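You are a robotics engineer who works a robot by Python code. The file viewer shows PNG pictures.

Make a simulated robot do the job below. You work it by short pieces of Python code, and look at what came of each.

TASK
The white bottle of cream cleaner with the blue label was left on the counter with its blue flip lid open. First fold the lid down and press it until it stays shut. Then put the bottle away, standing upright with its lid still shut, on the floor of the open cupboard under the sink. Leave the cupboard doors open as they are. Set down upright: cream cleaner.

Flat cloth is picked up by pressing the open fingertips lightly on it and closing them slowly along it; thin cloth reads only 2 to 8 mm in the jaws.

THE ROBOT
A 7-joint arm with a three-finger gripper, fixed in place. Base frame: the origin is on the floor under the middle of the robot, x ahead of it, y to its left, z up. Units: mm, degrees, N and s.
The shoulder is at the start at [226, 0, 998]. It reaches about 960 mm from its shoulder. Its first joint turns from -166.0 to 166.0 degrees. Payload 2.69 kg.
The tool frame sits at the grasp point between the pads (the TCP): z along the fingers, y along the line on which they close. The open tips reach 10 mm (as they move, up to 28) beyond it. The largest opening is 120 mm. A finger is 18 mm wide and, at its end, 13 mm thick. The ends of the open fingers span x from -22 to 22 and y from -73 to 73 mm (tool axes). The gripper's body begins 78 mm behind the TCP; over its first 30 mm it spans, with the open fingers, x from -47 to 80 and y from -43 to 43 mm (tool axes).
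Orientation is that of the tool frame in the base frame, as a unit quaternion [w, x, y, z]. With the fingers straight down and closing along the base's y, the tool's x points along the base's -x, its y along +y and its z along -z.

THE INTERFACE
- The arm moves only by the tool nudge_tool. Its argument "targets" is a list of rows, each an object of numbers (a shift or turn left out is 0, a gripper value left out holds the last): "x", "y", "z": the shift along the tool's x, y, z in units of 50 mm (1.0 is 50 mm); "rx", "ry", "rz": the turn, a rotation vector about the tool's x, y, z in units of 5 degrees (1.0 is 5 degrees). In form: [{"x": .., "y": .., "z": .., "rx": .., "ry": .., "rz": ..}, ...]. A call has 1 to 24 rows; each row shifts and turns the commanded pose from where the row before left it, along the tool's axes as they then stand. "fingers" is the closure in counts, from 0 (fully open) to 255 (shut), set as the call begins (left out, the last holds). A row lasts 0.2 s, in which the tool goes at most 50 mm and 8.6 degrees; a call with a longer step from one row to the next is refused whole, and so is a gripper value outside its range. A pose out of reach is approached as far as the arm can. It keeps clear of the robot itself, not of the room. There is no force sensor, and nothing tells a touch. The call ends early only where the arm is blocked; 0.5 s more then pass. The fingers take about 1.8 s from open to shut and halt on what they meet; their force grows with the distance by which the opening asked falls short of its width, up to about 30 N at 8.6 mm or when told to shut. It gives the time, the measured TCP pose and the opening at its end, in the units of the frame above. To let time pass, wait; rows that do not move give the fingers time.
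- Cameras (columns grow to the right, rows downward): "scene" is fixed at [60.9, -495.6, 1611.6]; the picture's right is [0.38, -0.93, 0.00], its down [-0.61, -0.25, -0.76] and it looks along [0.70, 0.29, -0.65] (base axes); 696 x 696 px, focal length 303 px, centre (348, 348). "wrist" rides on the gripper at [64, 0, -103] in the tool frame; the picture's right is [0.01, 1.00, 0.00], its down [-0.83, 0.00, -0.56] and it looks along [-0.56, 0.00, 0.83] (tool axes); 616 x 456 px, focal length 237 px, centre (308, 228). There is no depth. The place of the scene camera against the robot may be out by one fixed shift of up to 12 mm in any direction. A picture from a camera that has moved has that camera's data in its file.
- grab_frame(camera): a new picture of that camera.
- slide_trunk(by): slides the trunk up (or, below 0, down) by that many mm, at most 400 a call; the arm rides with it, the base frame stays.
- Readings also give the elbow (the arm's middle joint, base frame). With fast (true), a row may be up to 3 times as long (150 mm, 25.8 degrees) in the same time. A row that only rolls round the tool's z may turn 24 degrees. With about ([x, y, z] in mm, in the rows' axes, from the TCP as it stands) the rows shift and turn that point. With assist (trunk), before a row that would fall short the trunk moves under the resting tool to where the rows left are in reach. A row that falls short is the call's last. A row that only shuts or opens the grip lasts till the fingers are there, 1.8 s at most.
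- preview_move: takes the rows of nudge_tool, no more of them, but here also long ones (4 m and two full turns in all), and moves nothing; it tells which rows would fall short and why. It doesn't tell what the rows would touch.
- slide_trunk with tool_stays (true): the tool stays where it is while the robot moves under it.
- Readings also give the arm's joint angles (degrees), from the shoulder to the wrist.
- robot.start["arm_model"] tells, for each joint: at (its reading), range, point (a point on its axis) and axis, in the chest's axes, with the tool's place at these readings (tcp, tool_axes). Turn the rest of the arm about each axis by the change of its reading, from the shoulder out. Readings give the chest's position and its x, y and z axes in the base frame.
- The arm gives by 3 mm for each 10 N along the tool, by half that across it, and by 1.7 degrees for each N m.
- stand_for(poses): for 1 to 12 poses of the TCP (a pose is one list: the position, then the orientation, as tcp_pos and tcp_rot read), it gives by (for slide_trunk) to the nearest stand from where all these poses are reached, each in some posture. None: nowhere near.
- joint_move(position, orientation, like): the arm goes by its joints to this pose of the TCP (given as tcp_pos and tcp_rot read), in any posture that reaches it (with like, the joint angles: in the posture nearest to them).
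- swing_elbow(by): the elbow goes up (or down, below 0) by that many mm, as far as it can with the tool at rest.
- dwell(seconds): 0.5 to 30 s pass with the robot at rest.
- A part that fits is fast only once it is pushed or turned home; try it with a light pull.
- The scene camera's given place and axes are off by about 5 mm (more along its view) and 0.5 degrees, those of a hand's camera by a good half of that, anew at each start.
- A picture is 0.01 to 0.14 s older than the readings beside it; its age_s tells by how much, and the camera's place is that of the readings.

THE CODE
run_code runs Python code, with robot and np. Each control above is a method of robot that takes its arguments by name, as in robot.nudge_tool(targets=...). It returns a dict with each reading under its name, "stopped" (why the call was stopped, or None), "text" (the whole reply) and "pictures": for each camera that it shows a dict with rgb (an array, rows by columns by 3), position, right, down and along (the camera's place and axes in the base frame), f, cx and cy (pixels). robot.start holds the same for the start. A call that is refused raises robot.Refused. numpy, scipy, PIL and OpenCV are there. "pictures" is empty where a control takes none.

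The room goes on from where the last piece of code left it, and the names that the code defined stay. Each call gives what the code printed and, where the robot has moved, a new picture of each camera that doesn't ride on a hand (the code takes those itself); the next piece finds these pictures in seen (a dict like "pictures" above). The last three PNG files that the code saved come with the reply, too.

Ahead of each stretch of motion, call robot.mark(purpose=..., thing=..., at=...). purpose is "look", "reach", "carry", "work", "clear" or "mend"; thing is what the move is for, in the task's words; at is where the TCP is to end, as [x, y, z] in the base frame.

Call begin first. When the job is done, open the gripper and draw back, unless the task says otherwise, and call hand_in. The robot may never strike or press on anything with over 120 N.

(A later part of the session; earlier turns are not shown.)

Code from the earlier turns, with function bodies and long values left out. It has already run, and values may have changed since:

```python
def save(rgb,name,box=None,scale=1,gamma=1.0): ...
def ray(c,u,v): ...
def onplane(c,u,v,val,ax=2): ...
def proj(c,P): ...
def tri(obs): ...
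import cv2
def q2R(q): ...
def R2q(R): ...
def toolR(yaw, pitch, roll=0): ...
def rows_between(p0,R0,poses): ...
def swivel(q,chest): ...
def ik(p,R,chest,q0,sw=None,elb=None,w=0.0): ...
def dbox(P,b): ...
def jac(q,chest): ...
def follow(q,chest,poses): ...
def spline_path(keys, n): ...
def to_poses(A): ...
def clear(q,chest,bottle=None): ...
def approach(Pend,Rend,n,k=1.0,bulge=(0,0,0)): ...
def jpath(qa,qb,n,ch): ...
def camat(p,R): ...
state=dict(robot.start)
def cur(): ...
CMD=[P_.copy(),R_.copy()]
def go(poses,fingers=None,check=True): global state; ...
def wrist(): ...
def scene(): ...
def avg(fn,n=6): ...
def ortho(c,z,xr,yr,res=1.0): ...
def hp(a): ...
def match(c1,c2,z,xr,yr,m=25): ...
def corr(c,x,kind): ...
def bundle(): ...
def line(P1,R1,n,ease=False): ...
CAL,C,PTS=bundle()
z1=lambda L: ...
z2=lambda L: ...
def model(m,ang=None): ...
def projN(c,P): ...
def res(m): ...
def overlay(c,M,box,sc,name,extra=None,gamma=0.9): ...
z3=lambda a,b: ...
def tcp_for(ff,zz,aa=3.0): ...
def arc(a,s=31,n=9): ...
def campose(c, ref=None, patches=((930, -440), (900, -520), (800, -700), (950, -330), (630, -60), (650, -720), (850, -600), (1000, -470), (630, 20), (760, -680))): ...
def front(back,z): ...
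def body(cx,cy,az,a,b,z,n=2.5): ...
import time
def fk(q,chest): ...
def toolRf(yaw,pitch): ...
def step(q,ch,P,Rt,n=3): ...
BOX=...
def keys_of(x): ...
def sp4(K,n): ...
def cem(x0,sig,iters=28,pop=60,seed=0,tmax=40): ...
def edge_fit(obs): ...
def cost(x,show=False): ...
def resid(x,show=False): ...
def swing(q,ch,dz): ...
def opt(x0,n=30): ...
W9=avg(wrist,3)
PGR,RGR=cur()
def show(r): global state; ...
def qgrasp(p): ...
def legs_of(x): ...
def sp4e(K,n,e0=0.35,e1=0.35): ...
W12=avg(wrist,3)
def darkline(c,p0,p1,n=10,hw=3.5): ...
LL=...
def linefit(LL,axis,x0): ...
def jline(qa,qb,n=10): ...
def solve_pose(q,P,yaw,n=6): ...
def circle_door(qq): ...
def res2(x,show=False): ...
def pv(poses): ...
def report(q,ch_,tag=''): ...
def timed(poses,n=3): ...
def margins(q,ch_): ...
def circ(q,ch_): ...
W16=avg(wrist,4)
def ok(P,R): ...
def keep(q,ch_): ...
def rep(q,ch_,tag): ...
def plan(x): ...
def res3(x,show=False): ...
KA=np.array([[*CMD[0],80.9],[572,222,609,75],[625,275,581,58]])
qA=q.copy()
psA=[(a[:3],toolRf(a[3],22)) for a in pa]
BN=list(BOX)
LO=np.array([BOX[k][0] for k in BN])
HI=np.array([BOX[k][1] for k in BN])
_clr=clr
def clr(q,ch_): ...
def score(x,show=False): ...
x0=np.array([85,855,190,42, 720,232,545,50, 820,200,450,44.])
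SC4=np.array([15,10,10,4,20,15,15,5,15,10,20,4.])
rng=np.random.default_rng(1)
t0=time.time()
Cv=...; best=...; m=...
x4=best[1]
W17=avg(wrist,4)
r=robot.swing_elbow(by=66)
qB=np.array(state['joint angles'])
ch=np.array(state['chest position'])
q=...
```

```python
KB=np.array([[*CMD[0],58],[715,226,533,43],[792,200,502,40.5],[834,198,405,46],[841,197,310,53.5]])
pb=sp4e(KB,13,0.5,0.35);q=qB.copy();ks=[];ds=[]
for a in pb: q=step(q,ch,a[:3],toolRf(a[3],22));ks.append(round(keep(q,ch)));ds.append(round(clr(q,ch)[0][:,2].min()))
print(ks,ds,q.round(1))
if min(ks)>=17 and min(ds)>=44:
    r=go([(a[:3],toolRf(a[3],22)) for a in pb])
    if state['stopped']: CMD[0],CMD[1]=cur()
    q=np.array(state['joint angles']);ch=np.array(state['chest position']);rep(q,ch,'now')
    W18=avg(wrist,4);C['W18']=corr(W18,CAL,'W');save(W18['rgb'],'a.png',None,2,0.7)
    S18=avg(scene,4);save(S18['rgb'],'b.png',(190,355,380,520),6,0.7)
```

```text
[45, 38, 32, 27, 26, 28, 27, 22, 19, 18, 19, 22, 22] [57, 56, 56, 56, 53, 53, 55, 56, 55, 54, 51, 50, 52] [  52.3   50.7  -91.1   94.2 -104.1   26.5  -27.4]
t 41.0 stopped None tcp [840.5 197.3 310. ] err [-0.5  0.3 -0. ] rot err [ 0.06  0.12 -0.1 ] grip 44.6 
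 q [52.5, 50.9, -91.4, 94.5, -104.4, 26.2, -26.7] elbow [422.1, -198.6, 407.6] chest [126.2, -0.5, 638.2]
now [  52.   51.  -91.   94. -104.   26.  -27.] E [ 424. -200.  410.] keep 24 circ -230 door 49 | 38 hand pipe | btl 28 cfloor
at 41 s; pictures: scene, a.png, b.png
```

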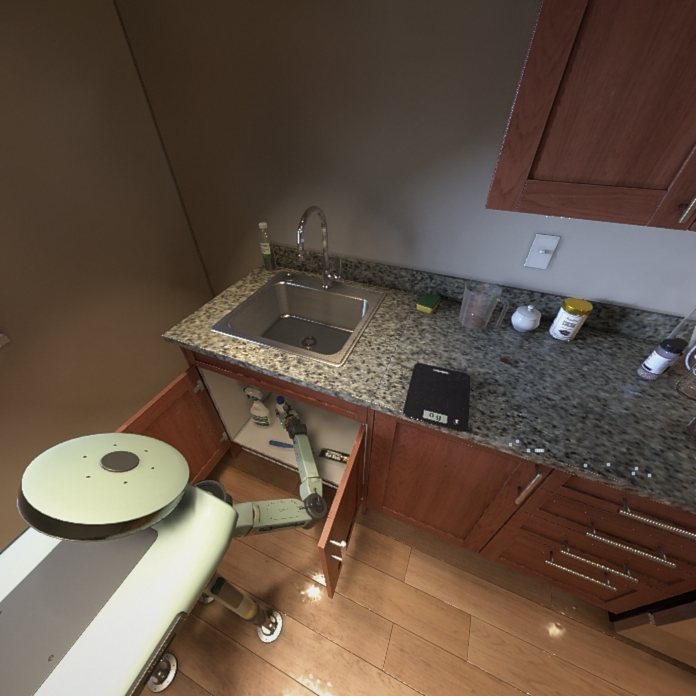

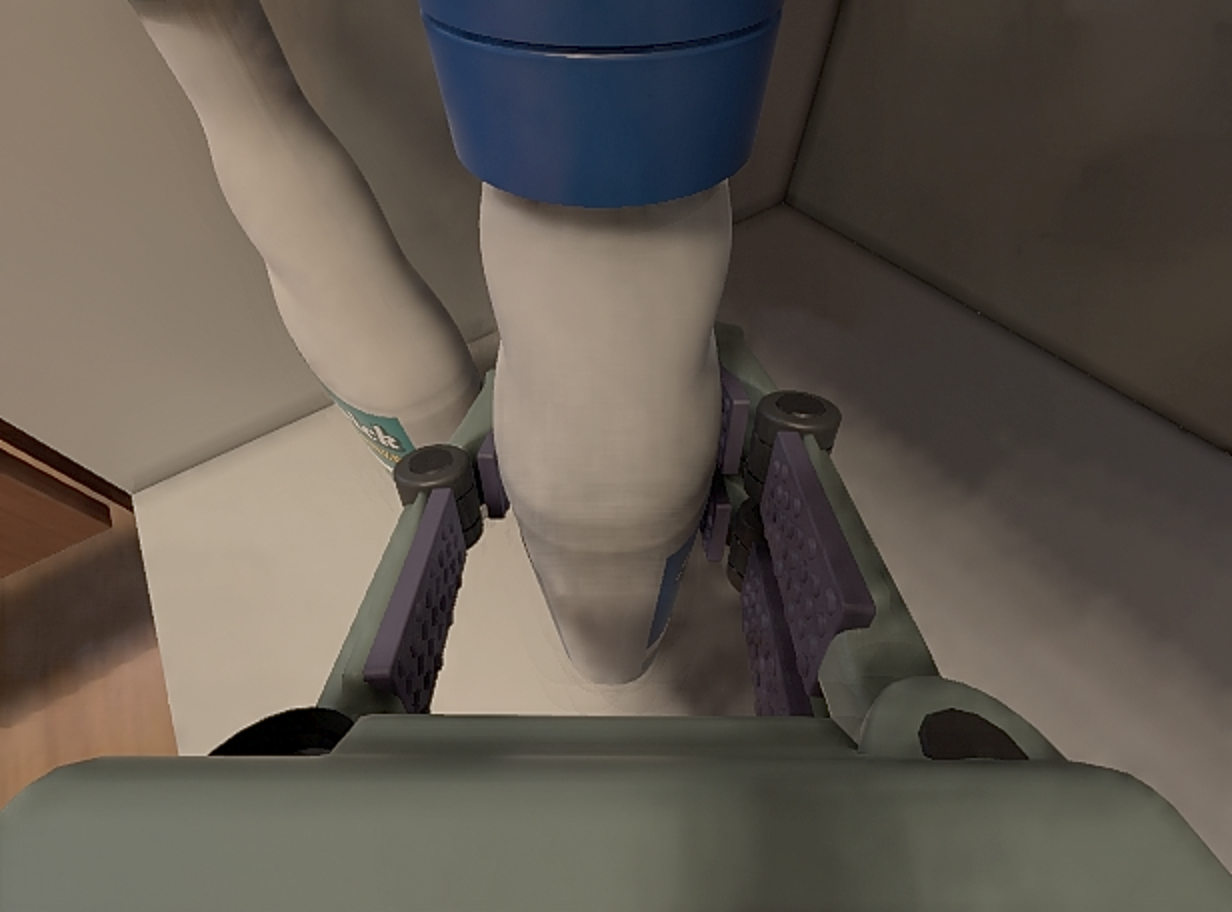

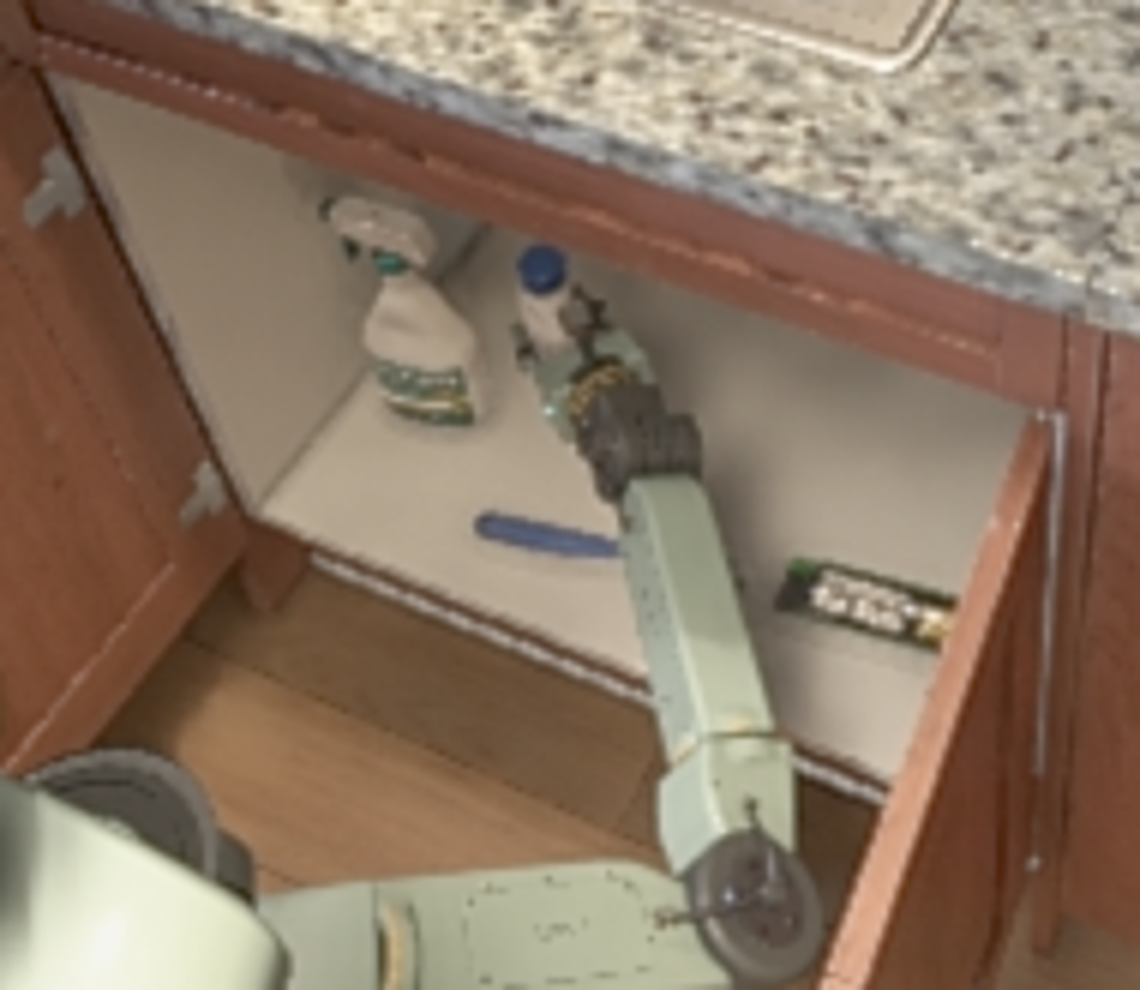

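```python
L18=(C['W18'],darkline(W18,(75,243),(160,205),10,3));L16=(C['W16'],darkline(W16,(440,214.5),(505,205.5),10,3))
print('left',linefit([L18,L16,LL[0]],0,[415,162]))
print('left+top',linefit([L18]+LL,0,[415,162]))
B18=(C['W18'],darkline(W18,(400,105),(605,222),12,3));B17=(C['W17'],darkline(W17,(460,193),(608,307),12,3));B12=(C['W12'],darkline(W12,(521,217),(608,330),10,3))
print('back',linefit([B18,B17,B12],1,[1210,162]))
print('corner',tri([(C['W18'],785/2,201/2),(C['W17'],903/2,377/2),(C['W12'],516,210),(C['W16'],1028/2,408/2)]))
print('front corner',tri([(C['W18'],134/2,494/2),(C['W0'],200+1000/5,100+155/5),(C['W7'],60+268/5,280+232/5)]))
print('grasp height above base',PGR[2]-915.2,'slip',np.abs(W18['rgb'][0:110,215:390].astype(float).mean(2)[:, 60:100].mean(1)).argmin())
save(np.hstack([W9['rgb'][0:360,200:400],W18['rgb'][0:360,200:400]]),'a.png',None,3,0.8)
```

```text
left (array([401.37, 178.63]), array([ 0.1,  0. ,  0. ,  0. ,  0. , -0.1, -0.1, -0.1, -0.1, -0.1, -0.6,
       -0.6, -0.7, -0.7,  0.4,  0.1, -0.1, -0.3, -0.2, -0.1, -0. ,  0.2,
        0.1,  0.1,  0.4,  0.5,  0.4,  0.5,  0.6,  0.2]))
left+top (array([408.78, 172.13]), array([ 0.1, -0. , -0. , -0. , -0. , -0.1, -0.1, -0.1, -0.1, -0.1,  0.8,
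        1.1,  0.9,  1. ,  1.2,  1.4,  1.2,  1.4,  1.4,  1. , -0.4, -0.6,
       -0.8, -0.8, -0.9, -0.8, -0.9, -0.9, -0.6, -0.6, -0.6, -0.7,  0.2,
       -0.2, -0.3, -0.8, -0.2, -0.3]))
back (array([1194.99,  171.94]), array([ 0.3,  0.2,  0.1,  0.2,  0.2, -0. , -0.1, -0. , -0.2, -0.3, -0.1,
       -0.1,  0.3,  0.1,  0.2,  0.5,  0.2,  0.1,  0.1,  0.1,  0. ,  0.2,
        0.6,  0.3, -0. ,  0. , -0. , -0.1, -0.2, -0.4, -0.2, -0.6, -0.5,
       -0.3]))
corner (array([1193.  ,  403.58,  175.93]), [array([ 0.82, -0.1 ]), array([ 0.33, -0.17]), array([-0.44, -0.54]), array([-0.52,  0.49])])
front corner (array([652.82, 413.32, 166.91]), [array([ 0.29, -0.01]), array([-0.09, -0.03]), array([-0.15, -0.  ])])
grasp height above base 121.0 slip 23
at 41 s; pictures: a.png
```

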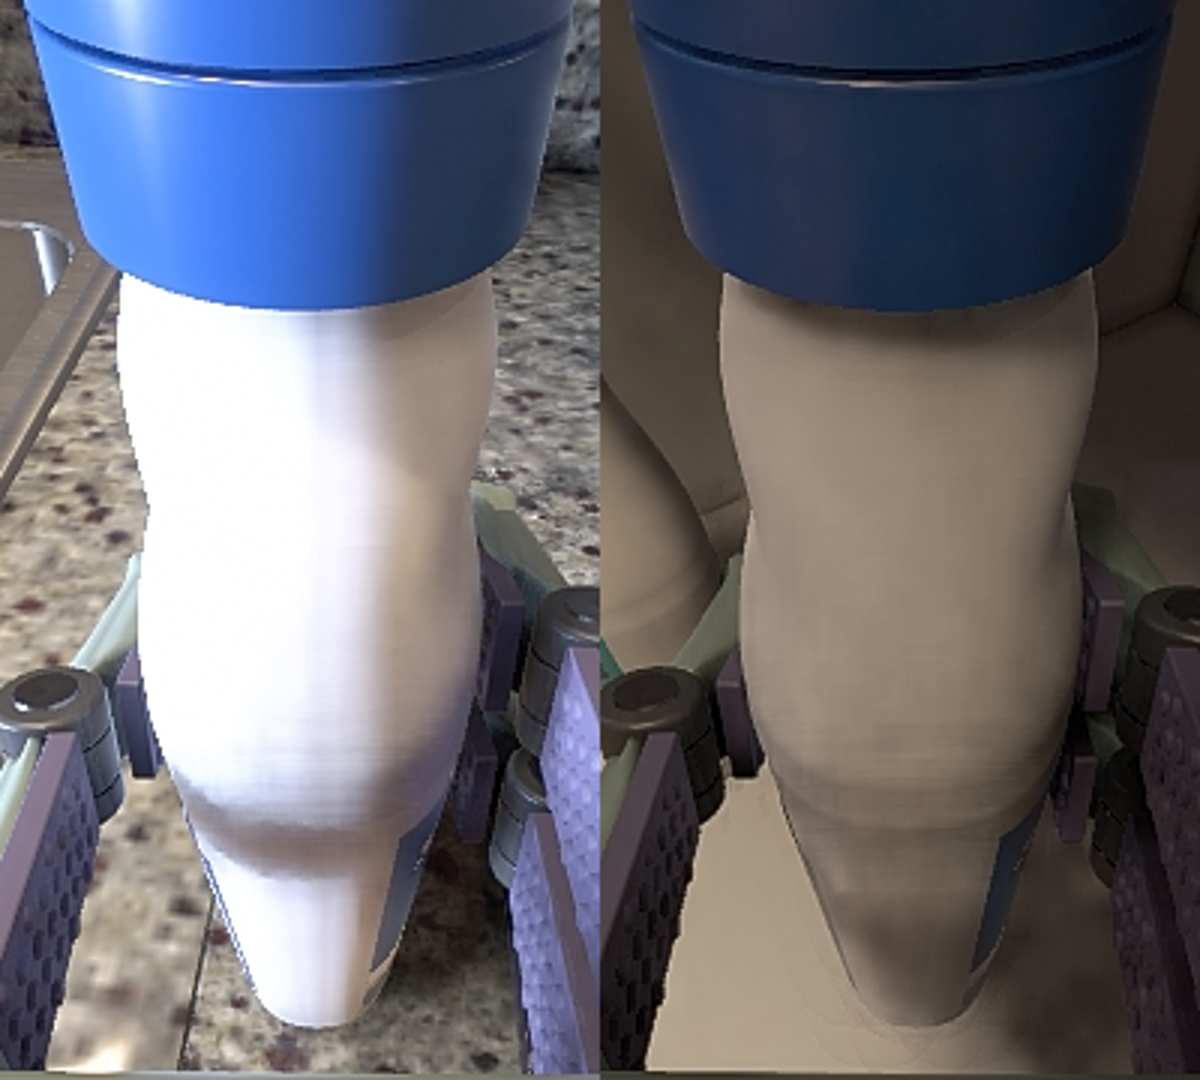

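```python
Rf=CMD[1].copy();Pf=CMD[0].copy()
def at(z): return np.array([Pf[0],Pf[1],z])
r=go([(at(z),Rf) for z in (303,297.5,294,292)])
if state['stopped']: CMD[0],CMD[1]=cur()
W19=avg(wrist,4)
def flow(A,B,box):
    a=cv2.cvtColor(A['rgb'],cv2.COLOR_RGB2GRAY).astype(np.float32);b=cv2.cvtColor(B['rgb'],cv2.COLOR_RGB2GRAY).astype(np.float32)
    x0,y0,x1,y1=box;m=24
    bb=cv2.copyMakeBorder(b,m,m,m,m,cv2.BORDER_REPLICATE)
    r=cv2.matchTemplate(bb[y0:y1+2*m,x0:x1+2*m],a[y0:y1,x0:x1],cv2.TM_CCOEFF_NORMED);i,j=np.unravel_index(r.argmax(),r.shape)
    sub=lambda l,c_,r_:0.5*(l-r_)/(l-2*c_+r_)
    return np.array([j-m+sub(*r[i,j-1:j+2]),i-m+sub(*r[i-1:i+2,j])]),r.max()
def probe(Wn):
    out={}
    for nm,box,P in (('label',(170,200,200,226),None),('corner',(55,235,80,262),[653,412,170]),('cap',(215,5,390,40),None)):
        f,s_=flow(W18,Wn,box);out[nm]=f.round(2).tolist()
        if P is not None:
            c2=dict(C['W18']);c2['position']=C['W18']['position']+[0,0,-10];d=(proj(c2,P)-proj(C['W18'],P))/10;out['drop']=round(float(f@d/(d@d)),1)
    return out
print(probe(W19),'commanded drop',310-CMD[0][2])
save(W19['rgb'],'a.png',None,2,0.7)
```

```text
t 42.2 stopped None tcp [841.2 196.9 291.1] err [ 0.2 -0.1 -0.9] rot err [ 0.06  0.12 -0.1 ] grip 44.6 
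 q [52.1, 49.8, -92.2, 92.3, -102.2, 24.8, -30.4] elbow [422.4, -198.1, 405.4] chest [126.2, -0.5, 638.2]
{'label': [-10.74, -13.23], 'corner': [-14.93, -7.08], 'drop': 18.7, 'cap': [0.15, 0.02]} commanded drop 18.0
at 42 s; pictures: scene, a.png
```

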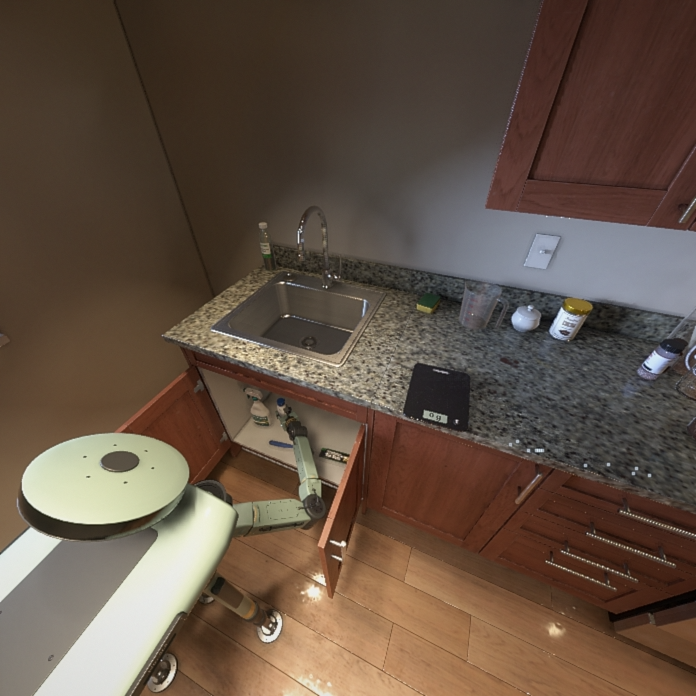

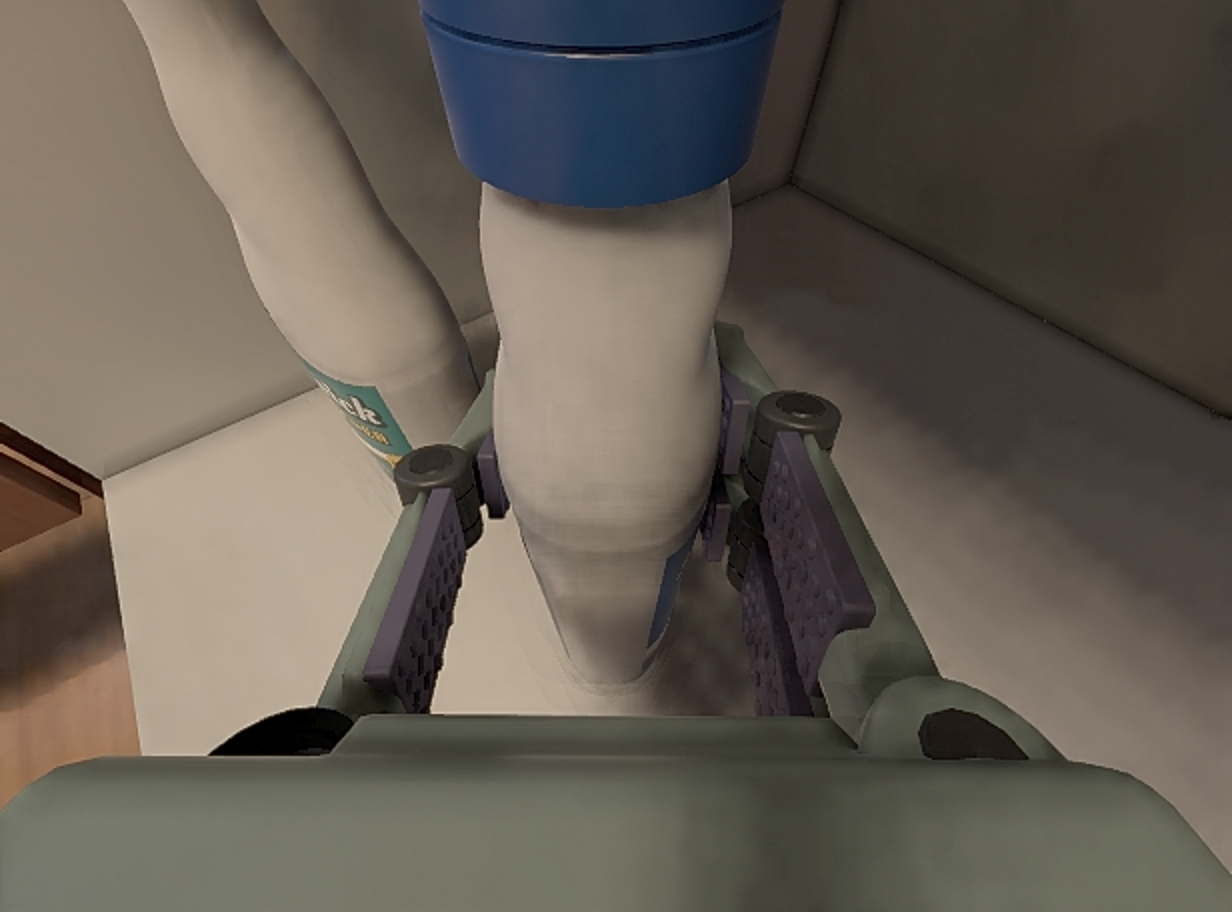

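```python
def dropfrom(A,B):
    f,s_=flow(A,B,(35,228,66,258));P=[653,412,168]
    c=corr(A,CAL,'W');c2=dict(c);c2['position']=c['position']+[0,0,-4];d=(proj(c2,P)-proj(c,P))/4
    return float(f@d/(d@d)),flow(A,B,(215,5,390,40))[0]
prev=W19;z=292
for i in range(3):
    z-=4;r=go([(at(z+1.8),Rf),(at(z),Rf)])
    Wn=avg(wrist,4);d,capf=dropfrom(prev,Wn);print('z',z,'drop',round(d,2),'cap shift',capf);prev=Wn
    if state['stopped'] or d<2.9 or abs(capf[1])>1.5: break
W20=Wn;save(W20['rgb'],'a.png',None,2,0.7)
```

```text
t 42.9 stopped None tcp [842.3 197.  289.5] err [1.3 0.  1.5] rot err [ 0.39 -0.18 -0.13] grip 44.6 
 q [52.2, 49.5, -92.3, 92.2, -101.7, 24.5, -31.2] elbow [421.4, -196.2, 404.4] chest [126.0, -0.6, 638.4]
z 288 drop 0.92 cap shift [ 0.05 -0.03]
at 43 s; pictures: scene, a.png
```

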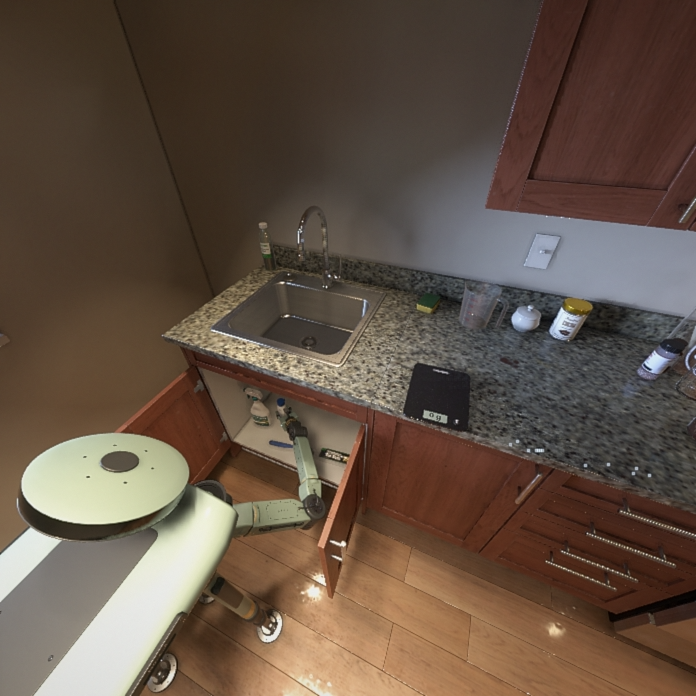

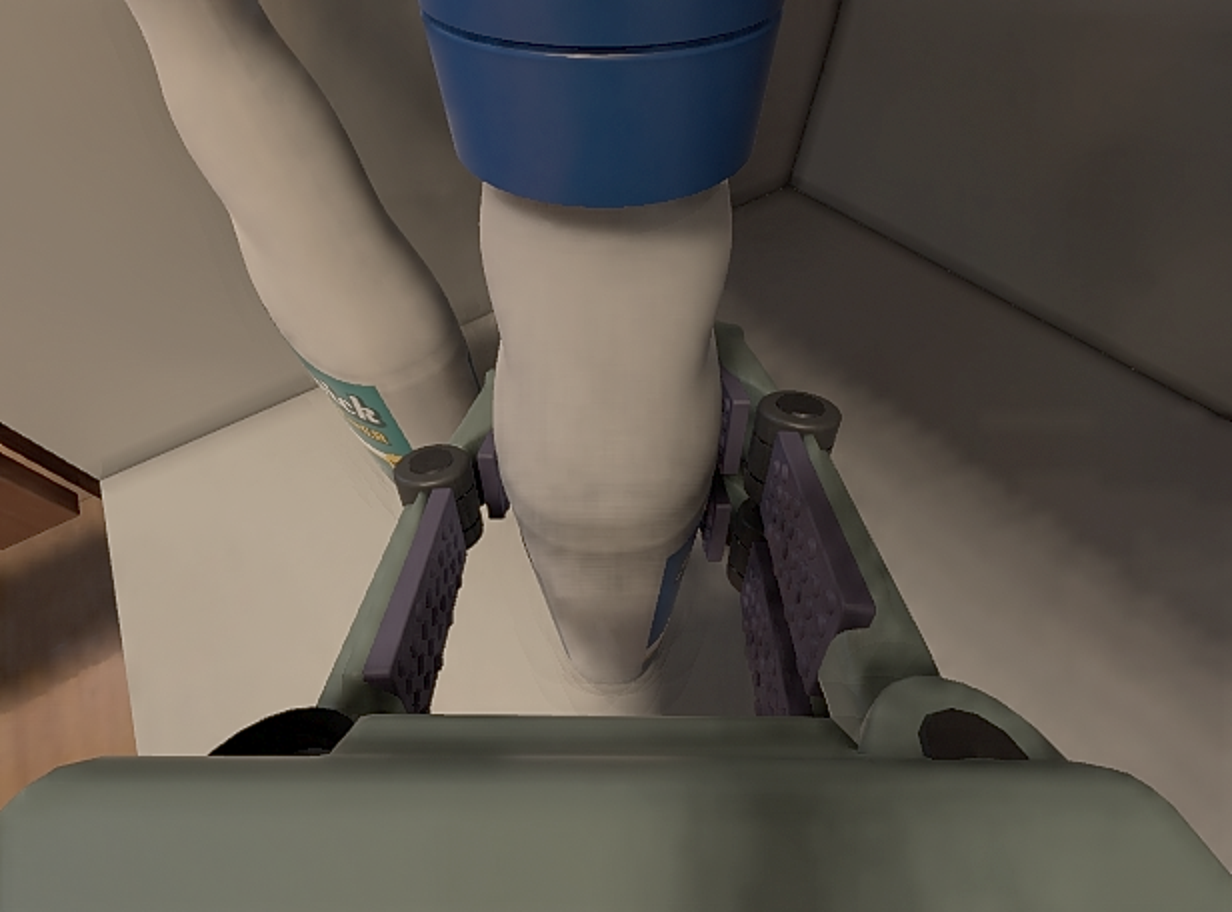

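```python
robot.mark(purpose='clear',thing='cream cleaner',at=[705,230,538])
r=go([(at(289.7),Rf)]*5,78)
W21=avg(wrist,4);save(W21['rgb'],'a.png',None,2,0.7);print(flow(W20,W21,(215,5,390,40)))
q=np.array(state['joint angles']);ch=np.array(state['chest position'])
KR=np.array([[*CMD[0],53.5],[839,195.5,335,52],[832,195,405,46.5],[792,200,502,40.5],[705,230,538,43.5]])
pr=sp4e(KR,11,0.5,0.45)
for a in pr:
    q=step(q,ch,a[:3],toolRf(a[3],22));rep(q,ch,a.round(0))
    R=toolRf(a[3],22);c=R.T@(np.array([841,197,min(max(a[2],290),385)])-a[:3]);print('      bottle axis in tool frame',c.round(0))
```

```text
t 44.6 stopped None tcp [840.4 196.8 289. ] err [-0.6 -0.2 -0.7] rot err [ 0.13  0.33 -0.14] grip 83.3 
 q [52.0, 49.7, -92.3, 92.1, -102.0, 24.8, -30.5] elbow [421.0, -195.0, 402.8] chest [126.0, -0.6, 638.3]
(array([-2.07, -5.87]), np.float32(0.92749083))
[840. 196. 307.  53.] [  52.   51.  -92.   94. -105.   26.  -26.] E [ 423. -199.  409.] keep 22 circ -229 door 51 | 41 hand pipe | btl 24 cfloor
      bottle axis in tool frame [0. 0. 1.]
[839. 195. 335.  52.] [  53.   51.  -90.   98. -111.   28.  -18.] E [ 424. -204.  414.] keep 25 circ -237 door 45 | 34 hand pipe | btl 43 brush
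      bottle axis in tool frame [1. 1. 2.]
[837. 195. 368.  50.] [  53.   51.  -87.  103. -120.   32.   -9.] E [ 422. -205.  414.] keep 25 circ -245 door 44 | 38 hand pipe | btl 47 spray
      bottle axis in tool frame [2. 2. 4.]
[833. 195. 400.  47.] [  53.   50.  -84.  107. -127.   38.   -0.] E [ 422. -202.  411.] keep 24 circ -251 door 46 | 45 hand pipe | btl 48 spray
      bottle axis in tool frame [-11.   5.  12.]
[826. 195. 433.  44.] [  52.   50.  -81.  112. -133.   43.    7.] E [ 425. -200.  412.] keep 25 circ -256 door 47 | 55 hand pipe | btl 48 spray
      bottle axis in tool frame [-40.   9.  29.]
[814. 197. 467.  42.] [  51.   50.  -77.  117. -137.   49.   14.] E [ 430. -199.  415.] keep 28 circ -261 door 49 | 70 hand pipe | btl 47 spray
      bottle axis in tool frame [-69.  18.  50.]
[798. 199. 495.  41.] [  50.   51.  -75.  121. -140.   54.   18.] E [ 435. -199.  420.] keep 31 circ -266 door 49 | 88 hand pipe | btl 45 spray
      bottle axis in tool frame [-90.  30.  70.]
[778. 203. 513.  41.] [  50.   52.  -74.  125. -140.   58.   21.] E [ 437. -200.  423.] keep 33 circ -270 door 47 | 72 wrist apron | btl 41 spray
      bottle axis in tool frame [-102.   46.   88.]
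[750. 213. 528.  41.] [  50.   52.  -74.  130. -141.   62.   24.] E [ 438. -200.  424.] keep 34 circ -272 door 48 | 61 wrist apron | btl 34 spray
      bottle axis in tool frame [-110.   72.  107.]
[722. 224. 536.  43.] [  50.   52.  -74.  134. -142.   64.   26.] E [ 438. -198.  422.] keep 33 circ -273 door 49 | 62 wrist apron | btl 41 spray
      bottle axis in tool frame [-113.  100.  121.]
[705. 230. 538.  44.] [  50.   51.  -75.  137. -142.   66.   27.] E [ 438. -197.  421.] keep 32 circ -272 door 50 | 67 wrist apron | btl 51 spray
      bottle axis in tool frame [-113.  118.  128.]
at 45 s; pictures: scene, a.png
```

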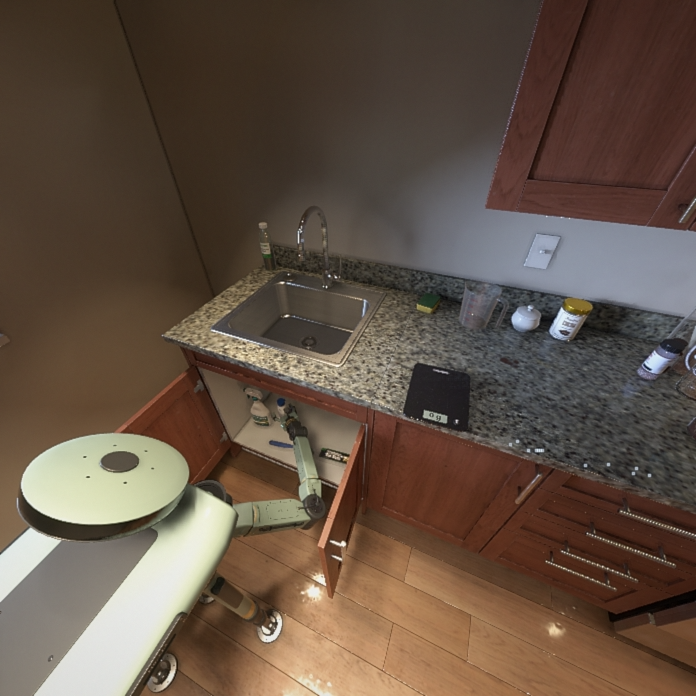

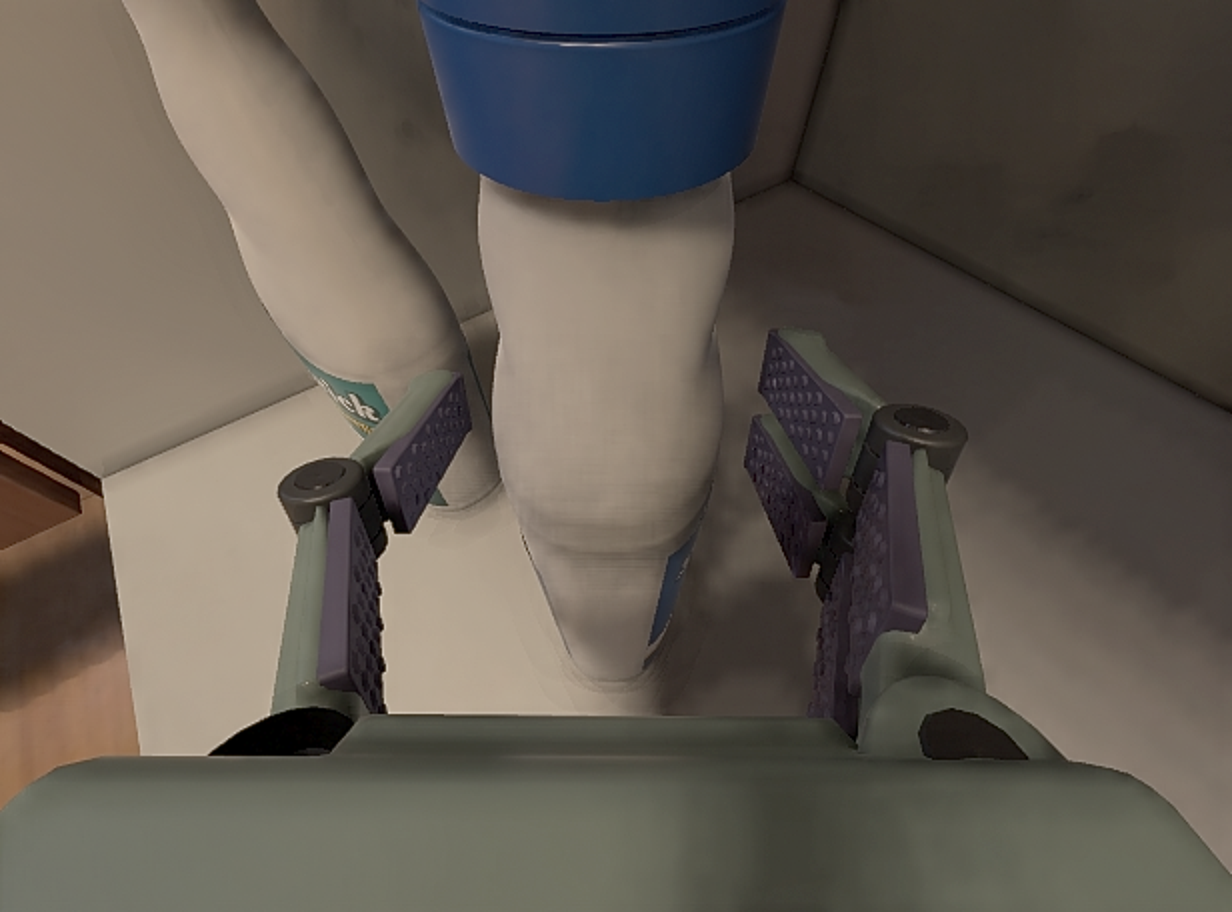

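```python
r=go([(a[:3],toolRf(a[3],22)) for a in pr])
q=np.array(state['joint angles']);ch=np.array(state['chest position']);rep(q,ch,'now')
W22=avg(wrist,4);save(W22['rgb'],'a.png',None,2,0.7)
S22=avg(scene,5);save(S22['rgb'],'b.png',(190,355,380,605),5,0.7)
u=proj(corr(W22,CAL,'W'),[841,197,340]);print(u)
save(W22['rgb'],'c.png',(int(u[0])-70,int(u[1])-70,int(u[0])+70,int(u[1])+80),7,0.6)
```

```text
t 47.2 stopped None tcp [705.3 230.8 540.3] err [0.3 0.8 2.3] rot err [-0.11 -0.01 -0.08] grip 83.3 
 q [49.1, 51.2, -73.8, 136.8, -142.0, 66.5, 27.1] elbow [439.3, -193.8, 420.7] chest [127.1, 0.4, 637.6]
now [  49.   51.  -74.  137. -142.   66.   27.] E [ 440. -194.  420.] keep 32 circ -271 door 53 | 64 wrist apron | btl 50 spray
[390.25 260.33]
at 47 s; pictures: scene, a.png, b.png, c.png
```

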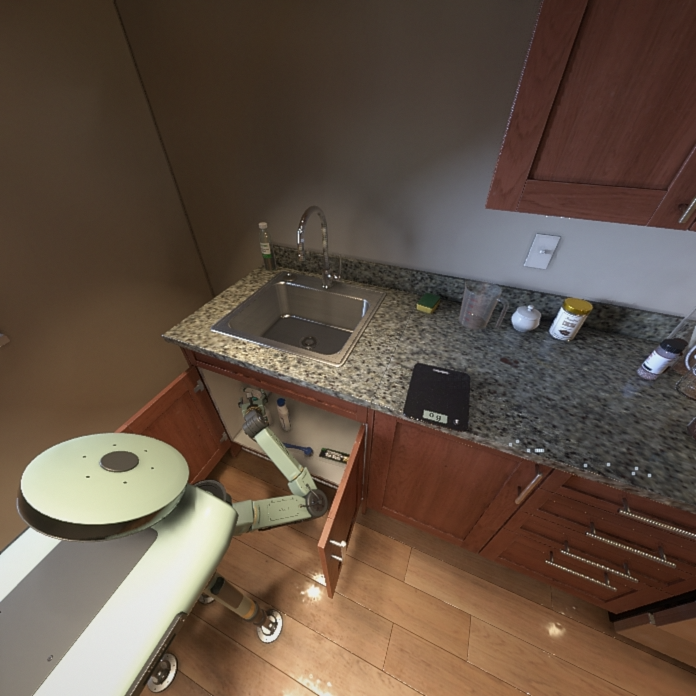

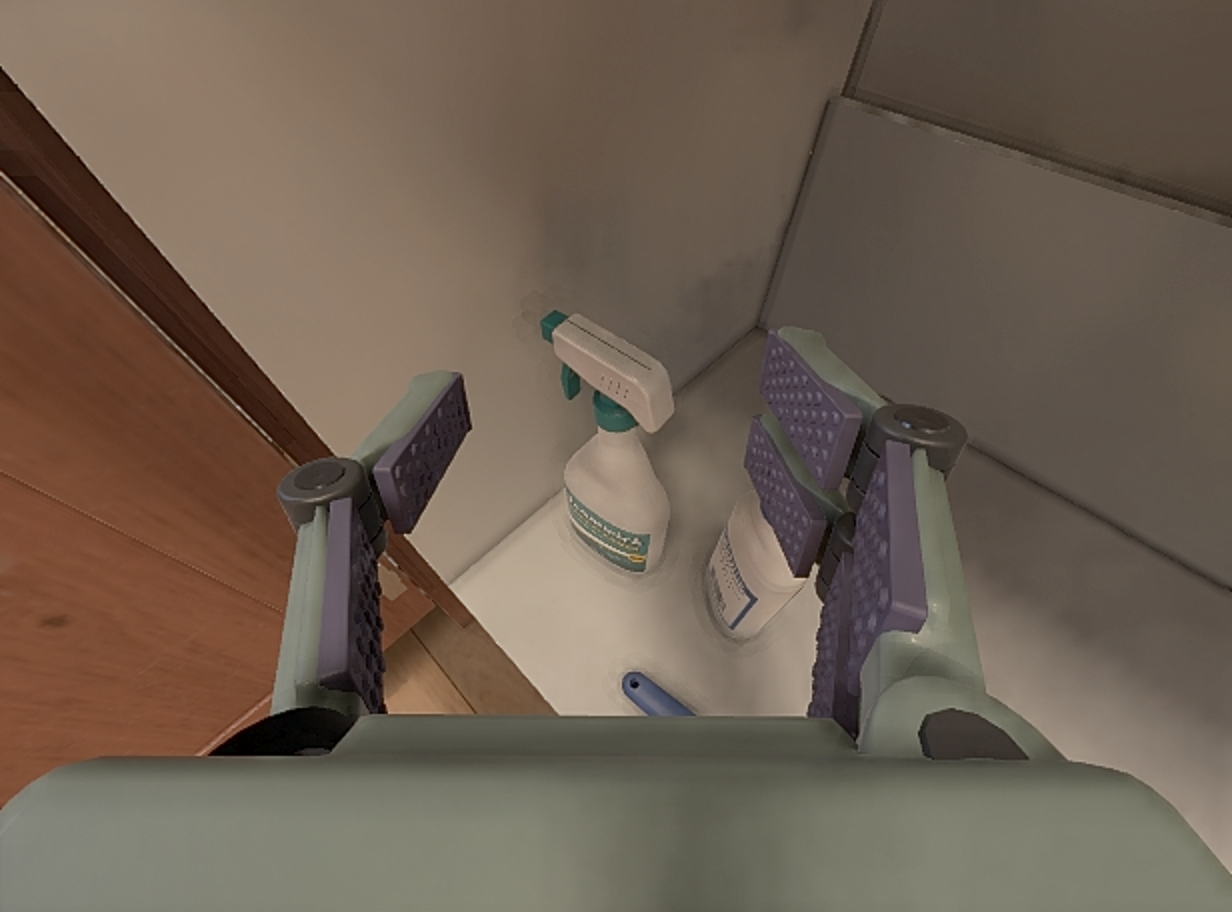

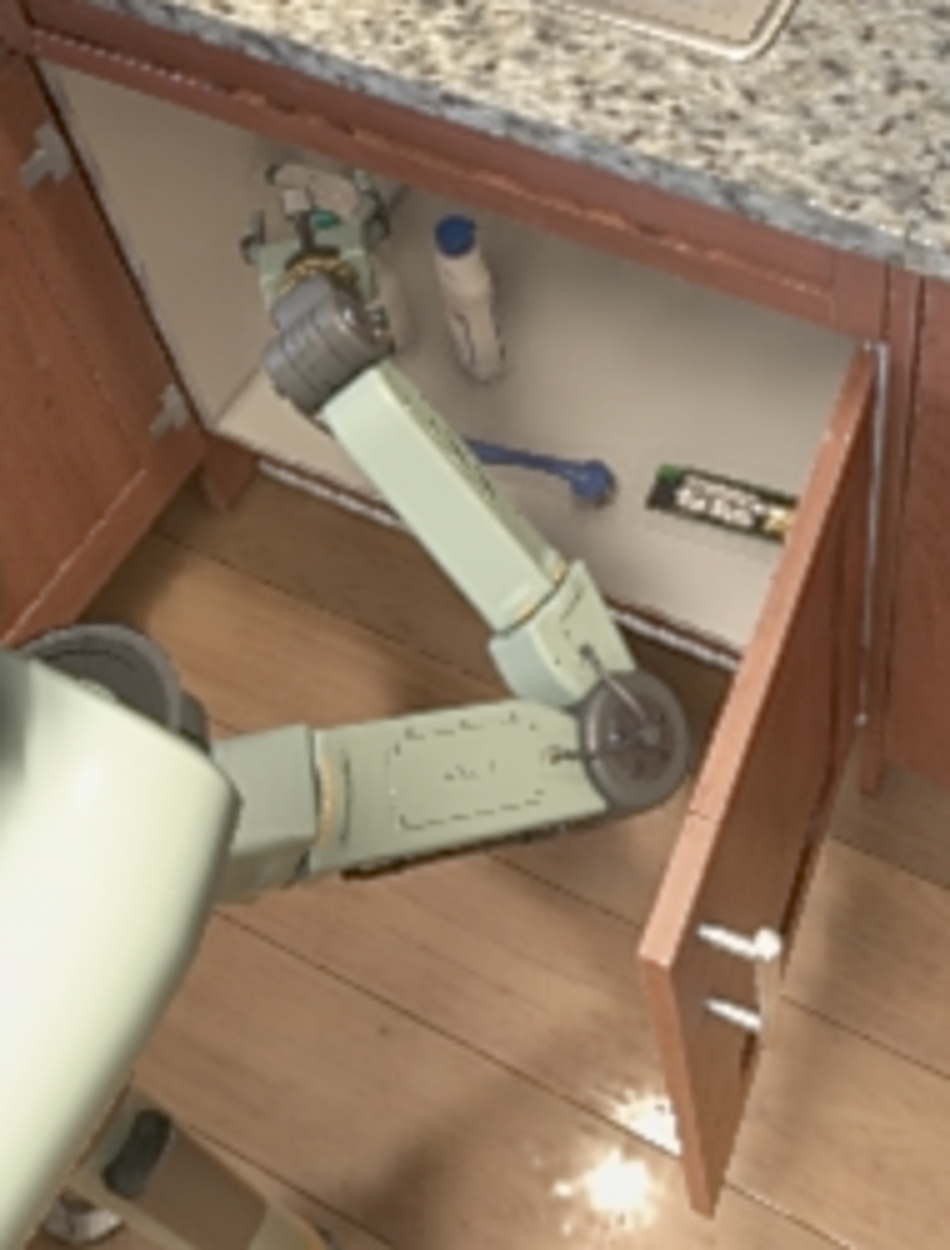

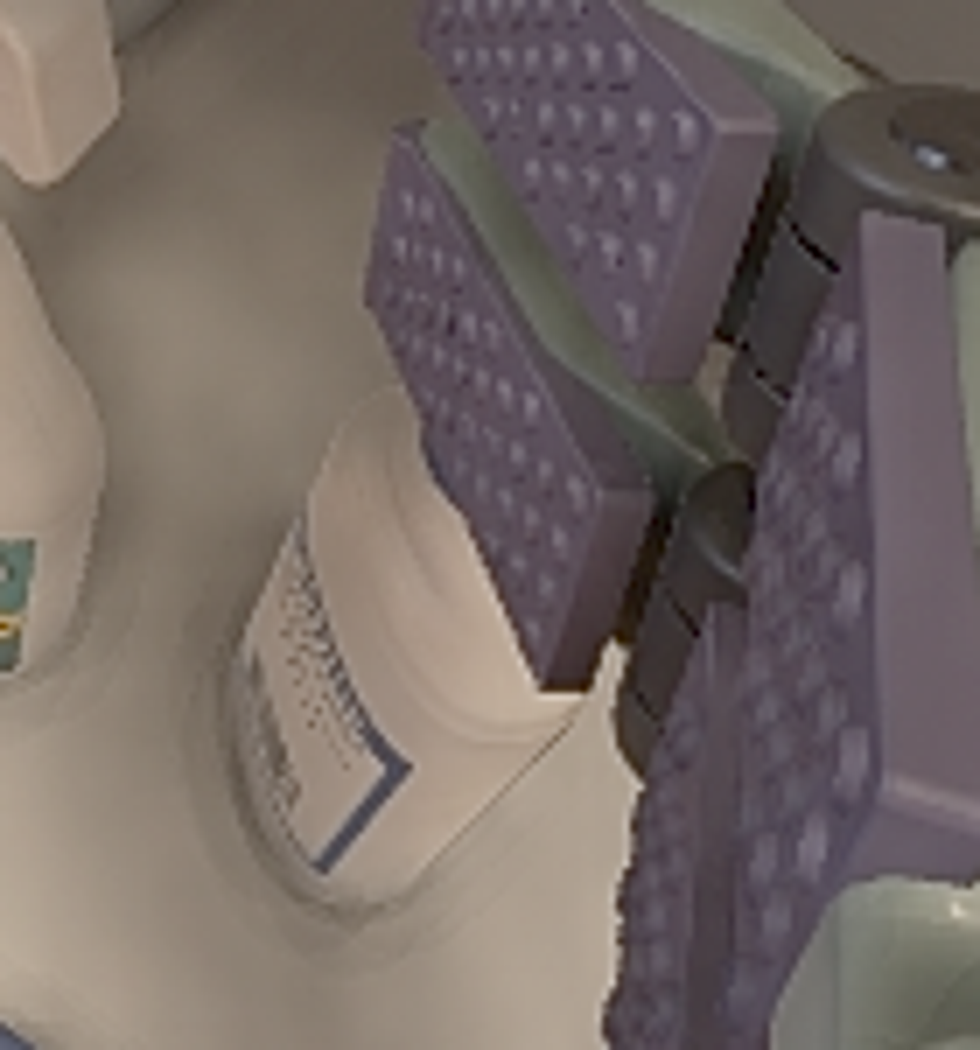

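Request:
hand_in()

```text
Handed in.
```

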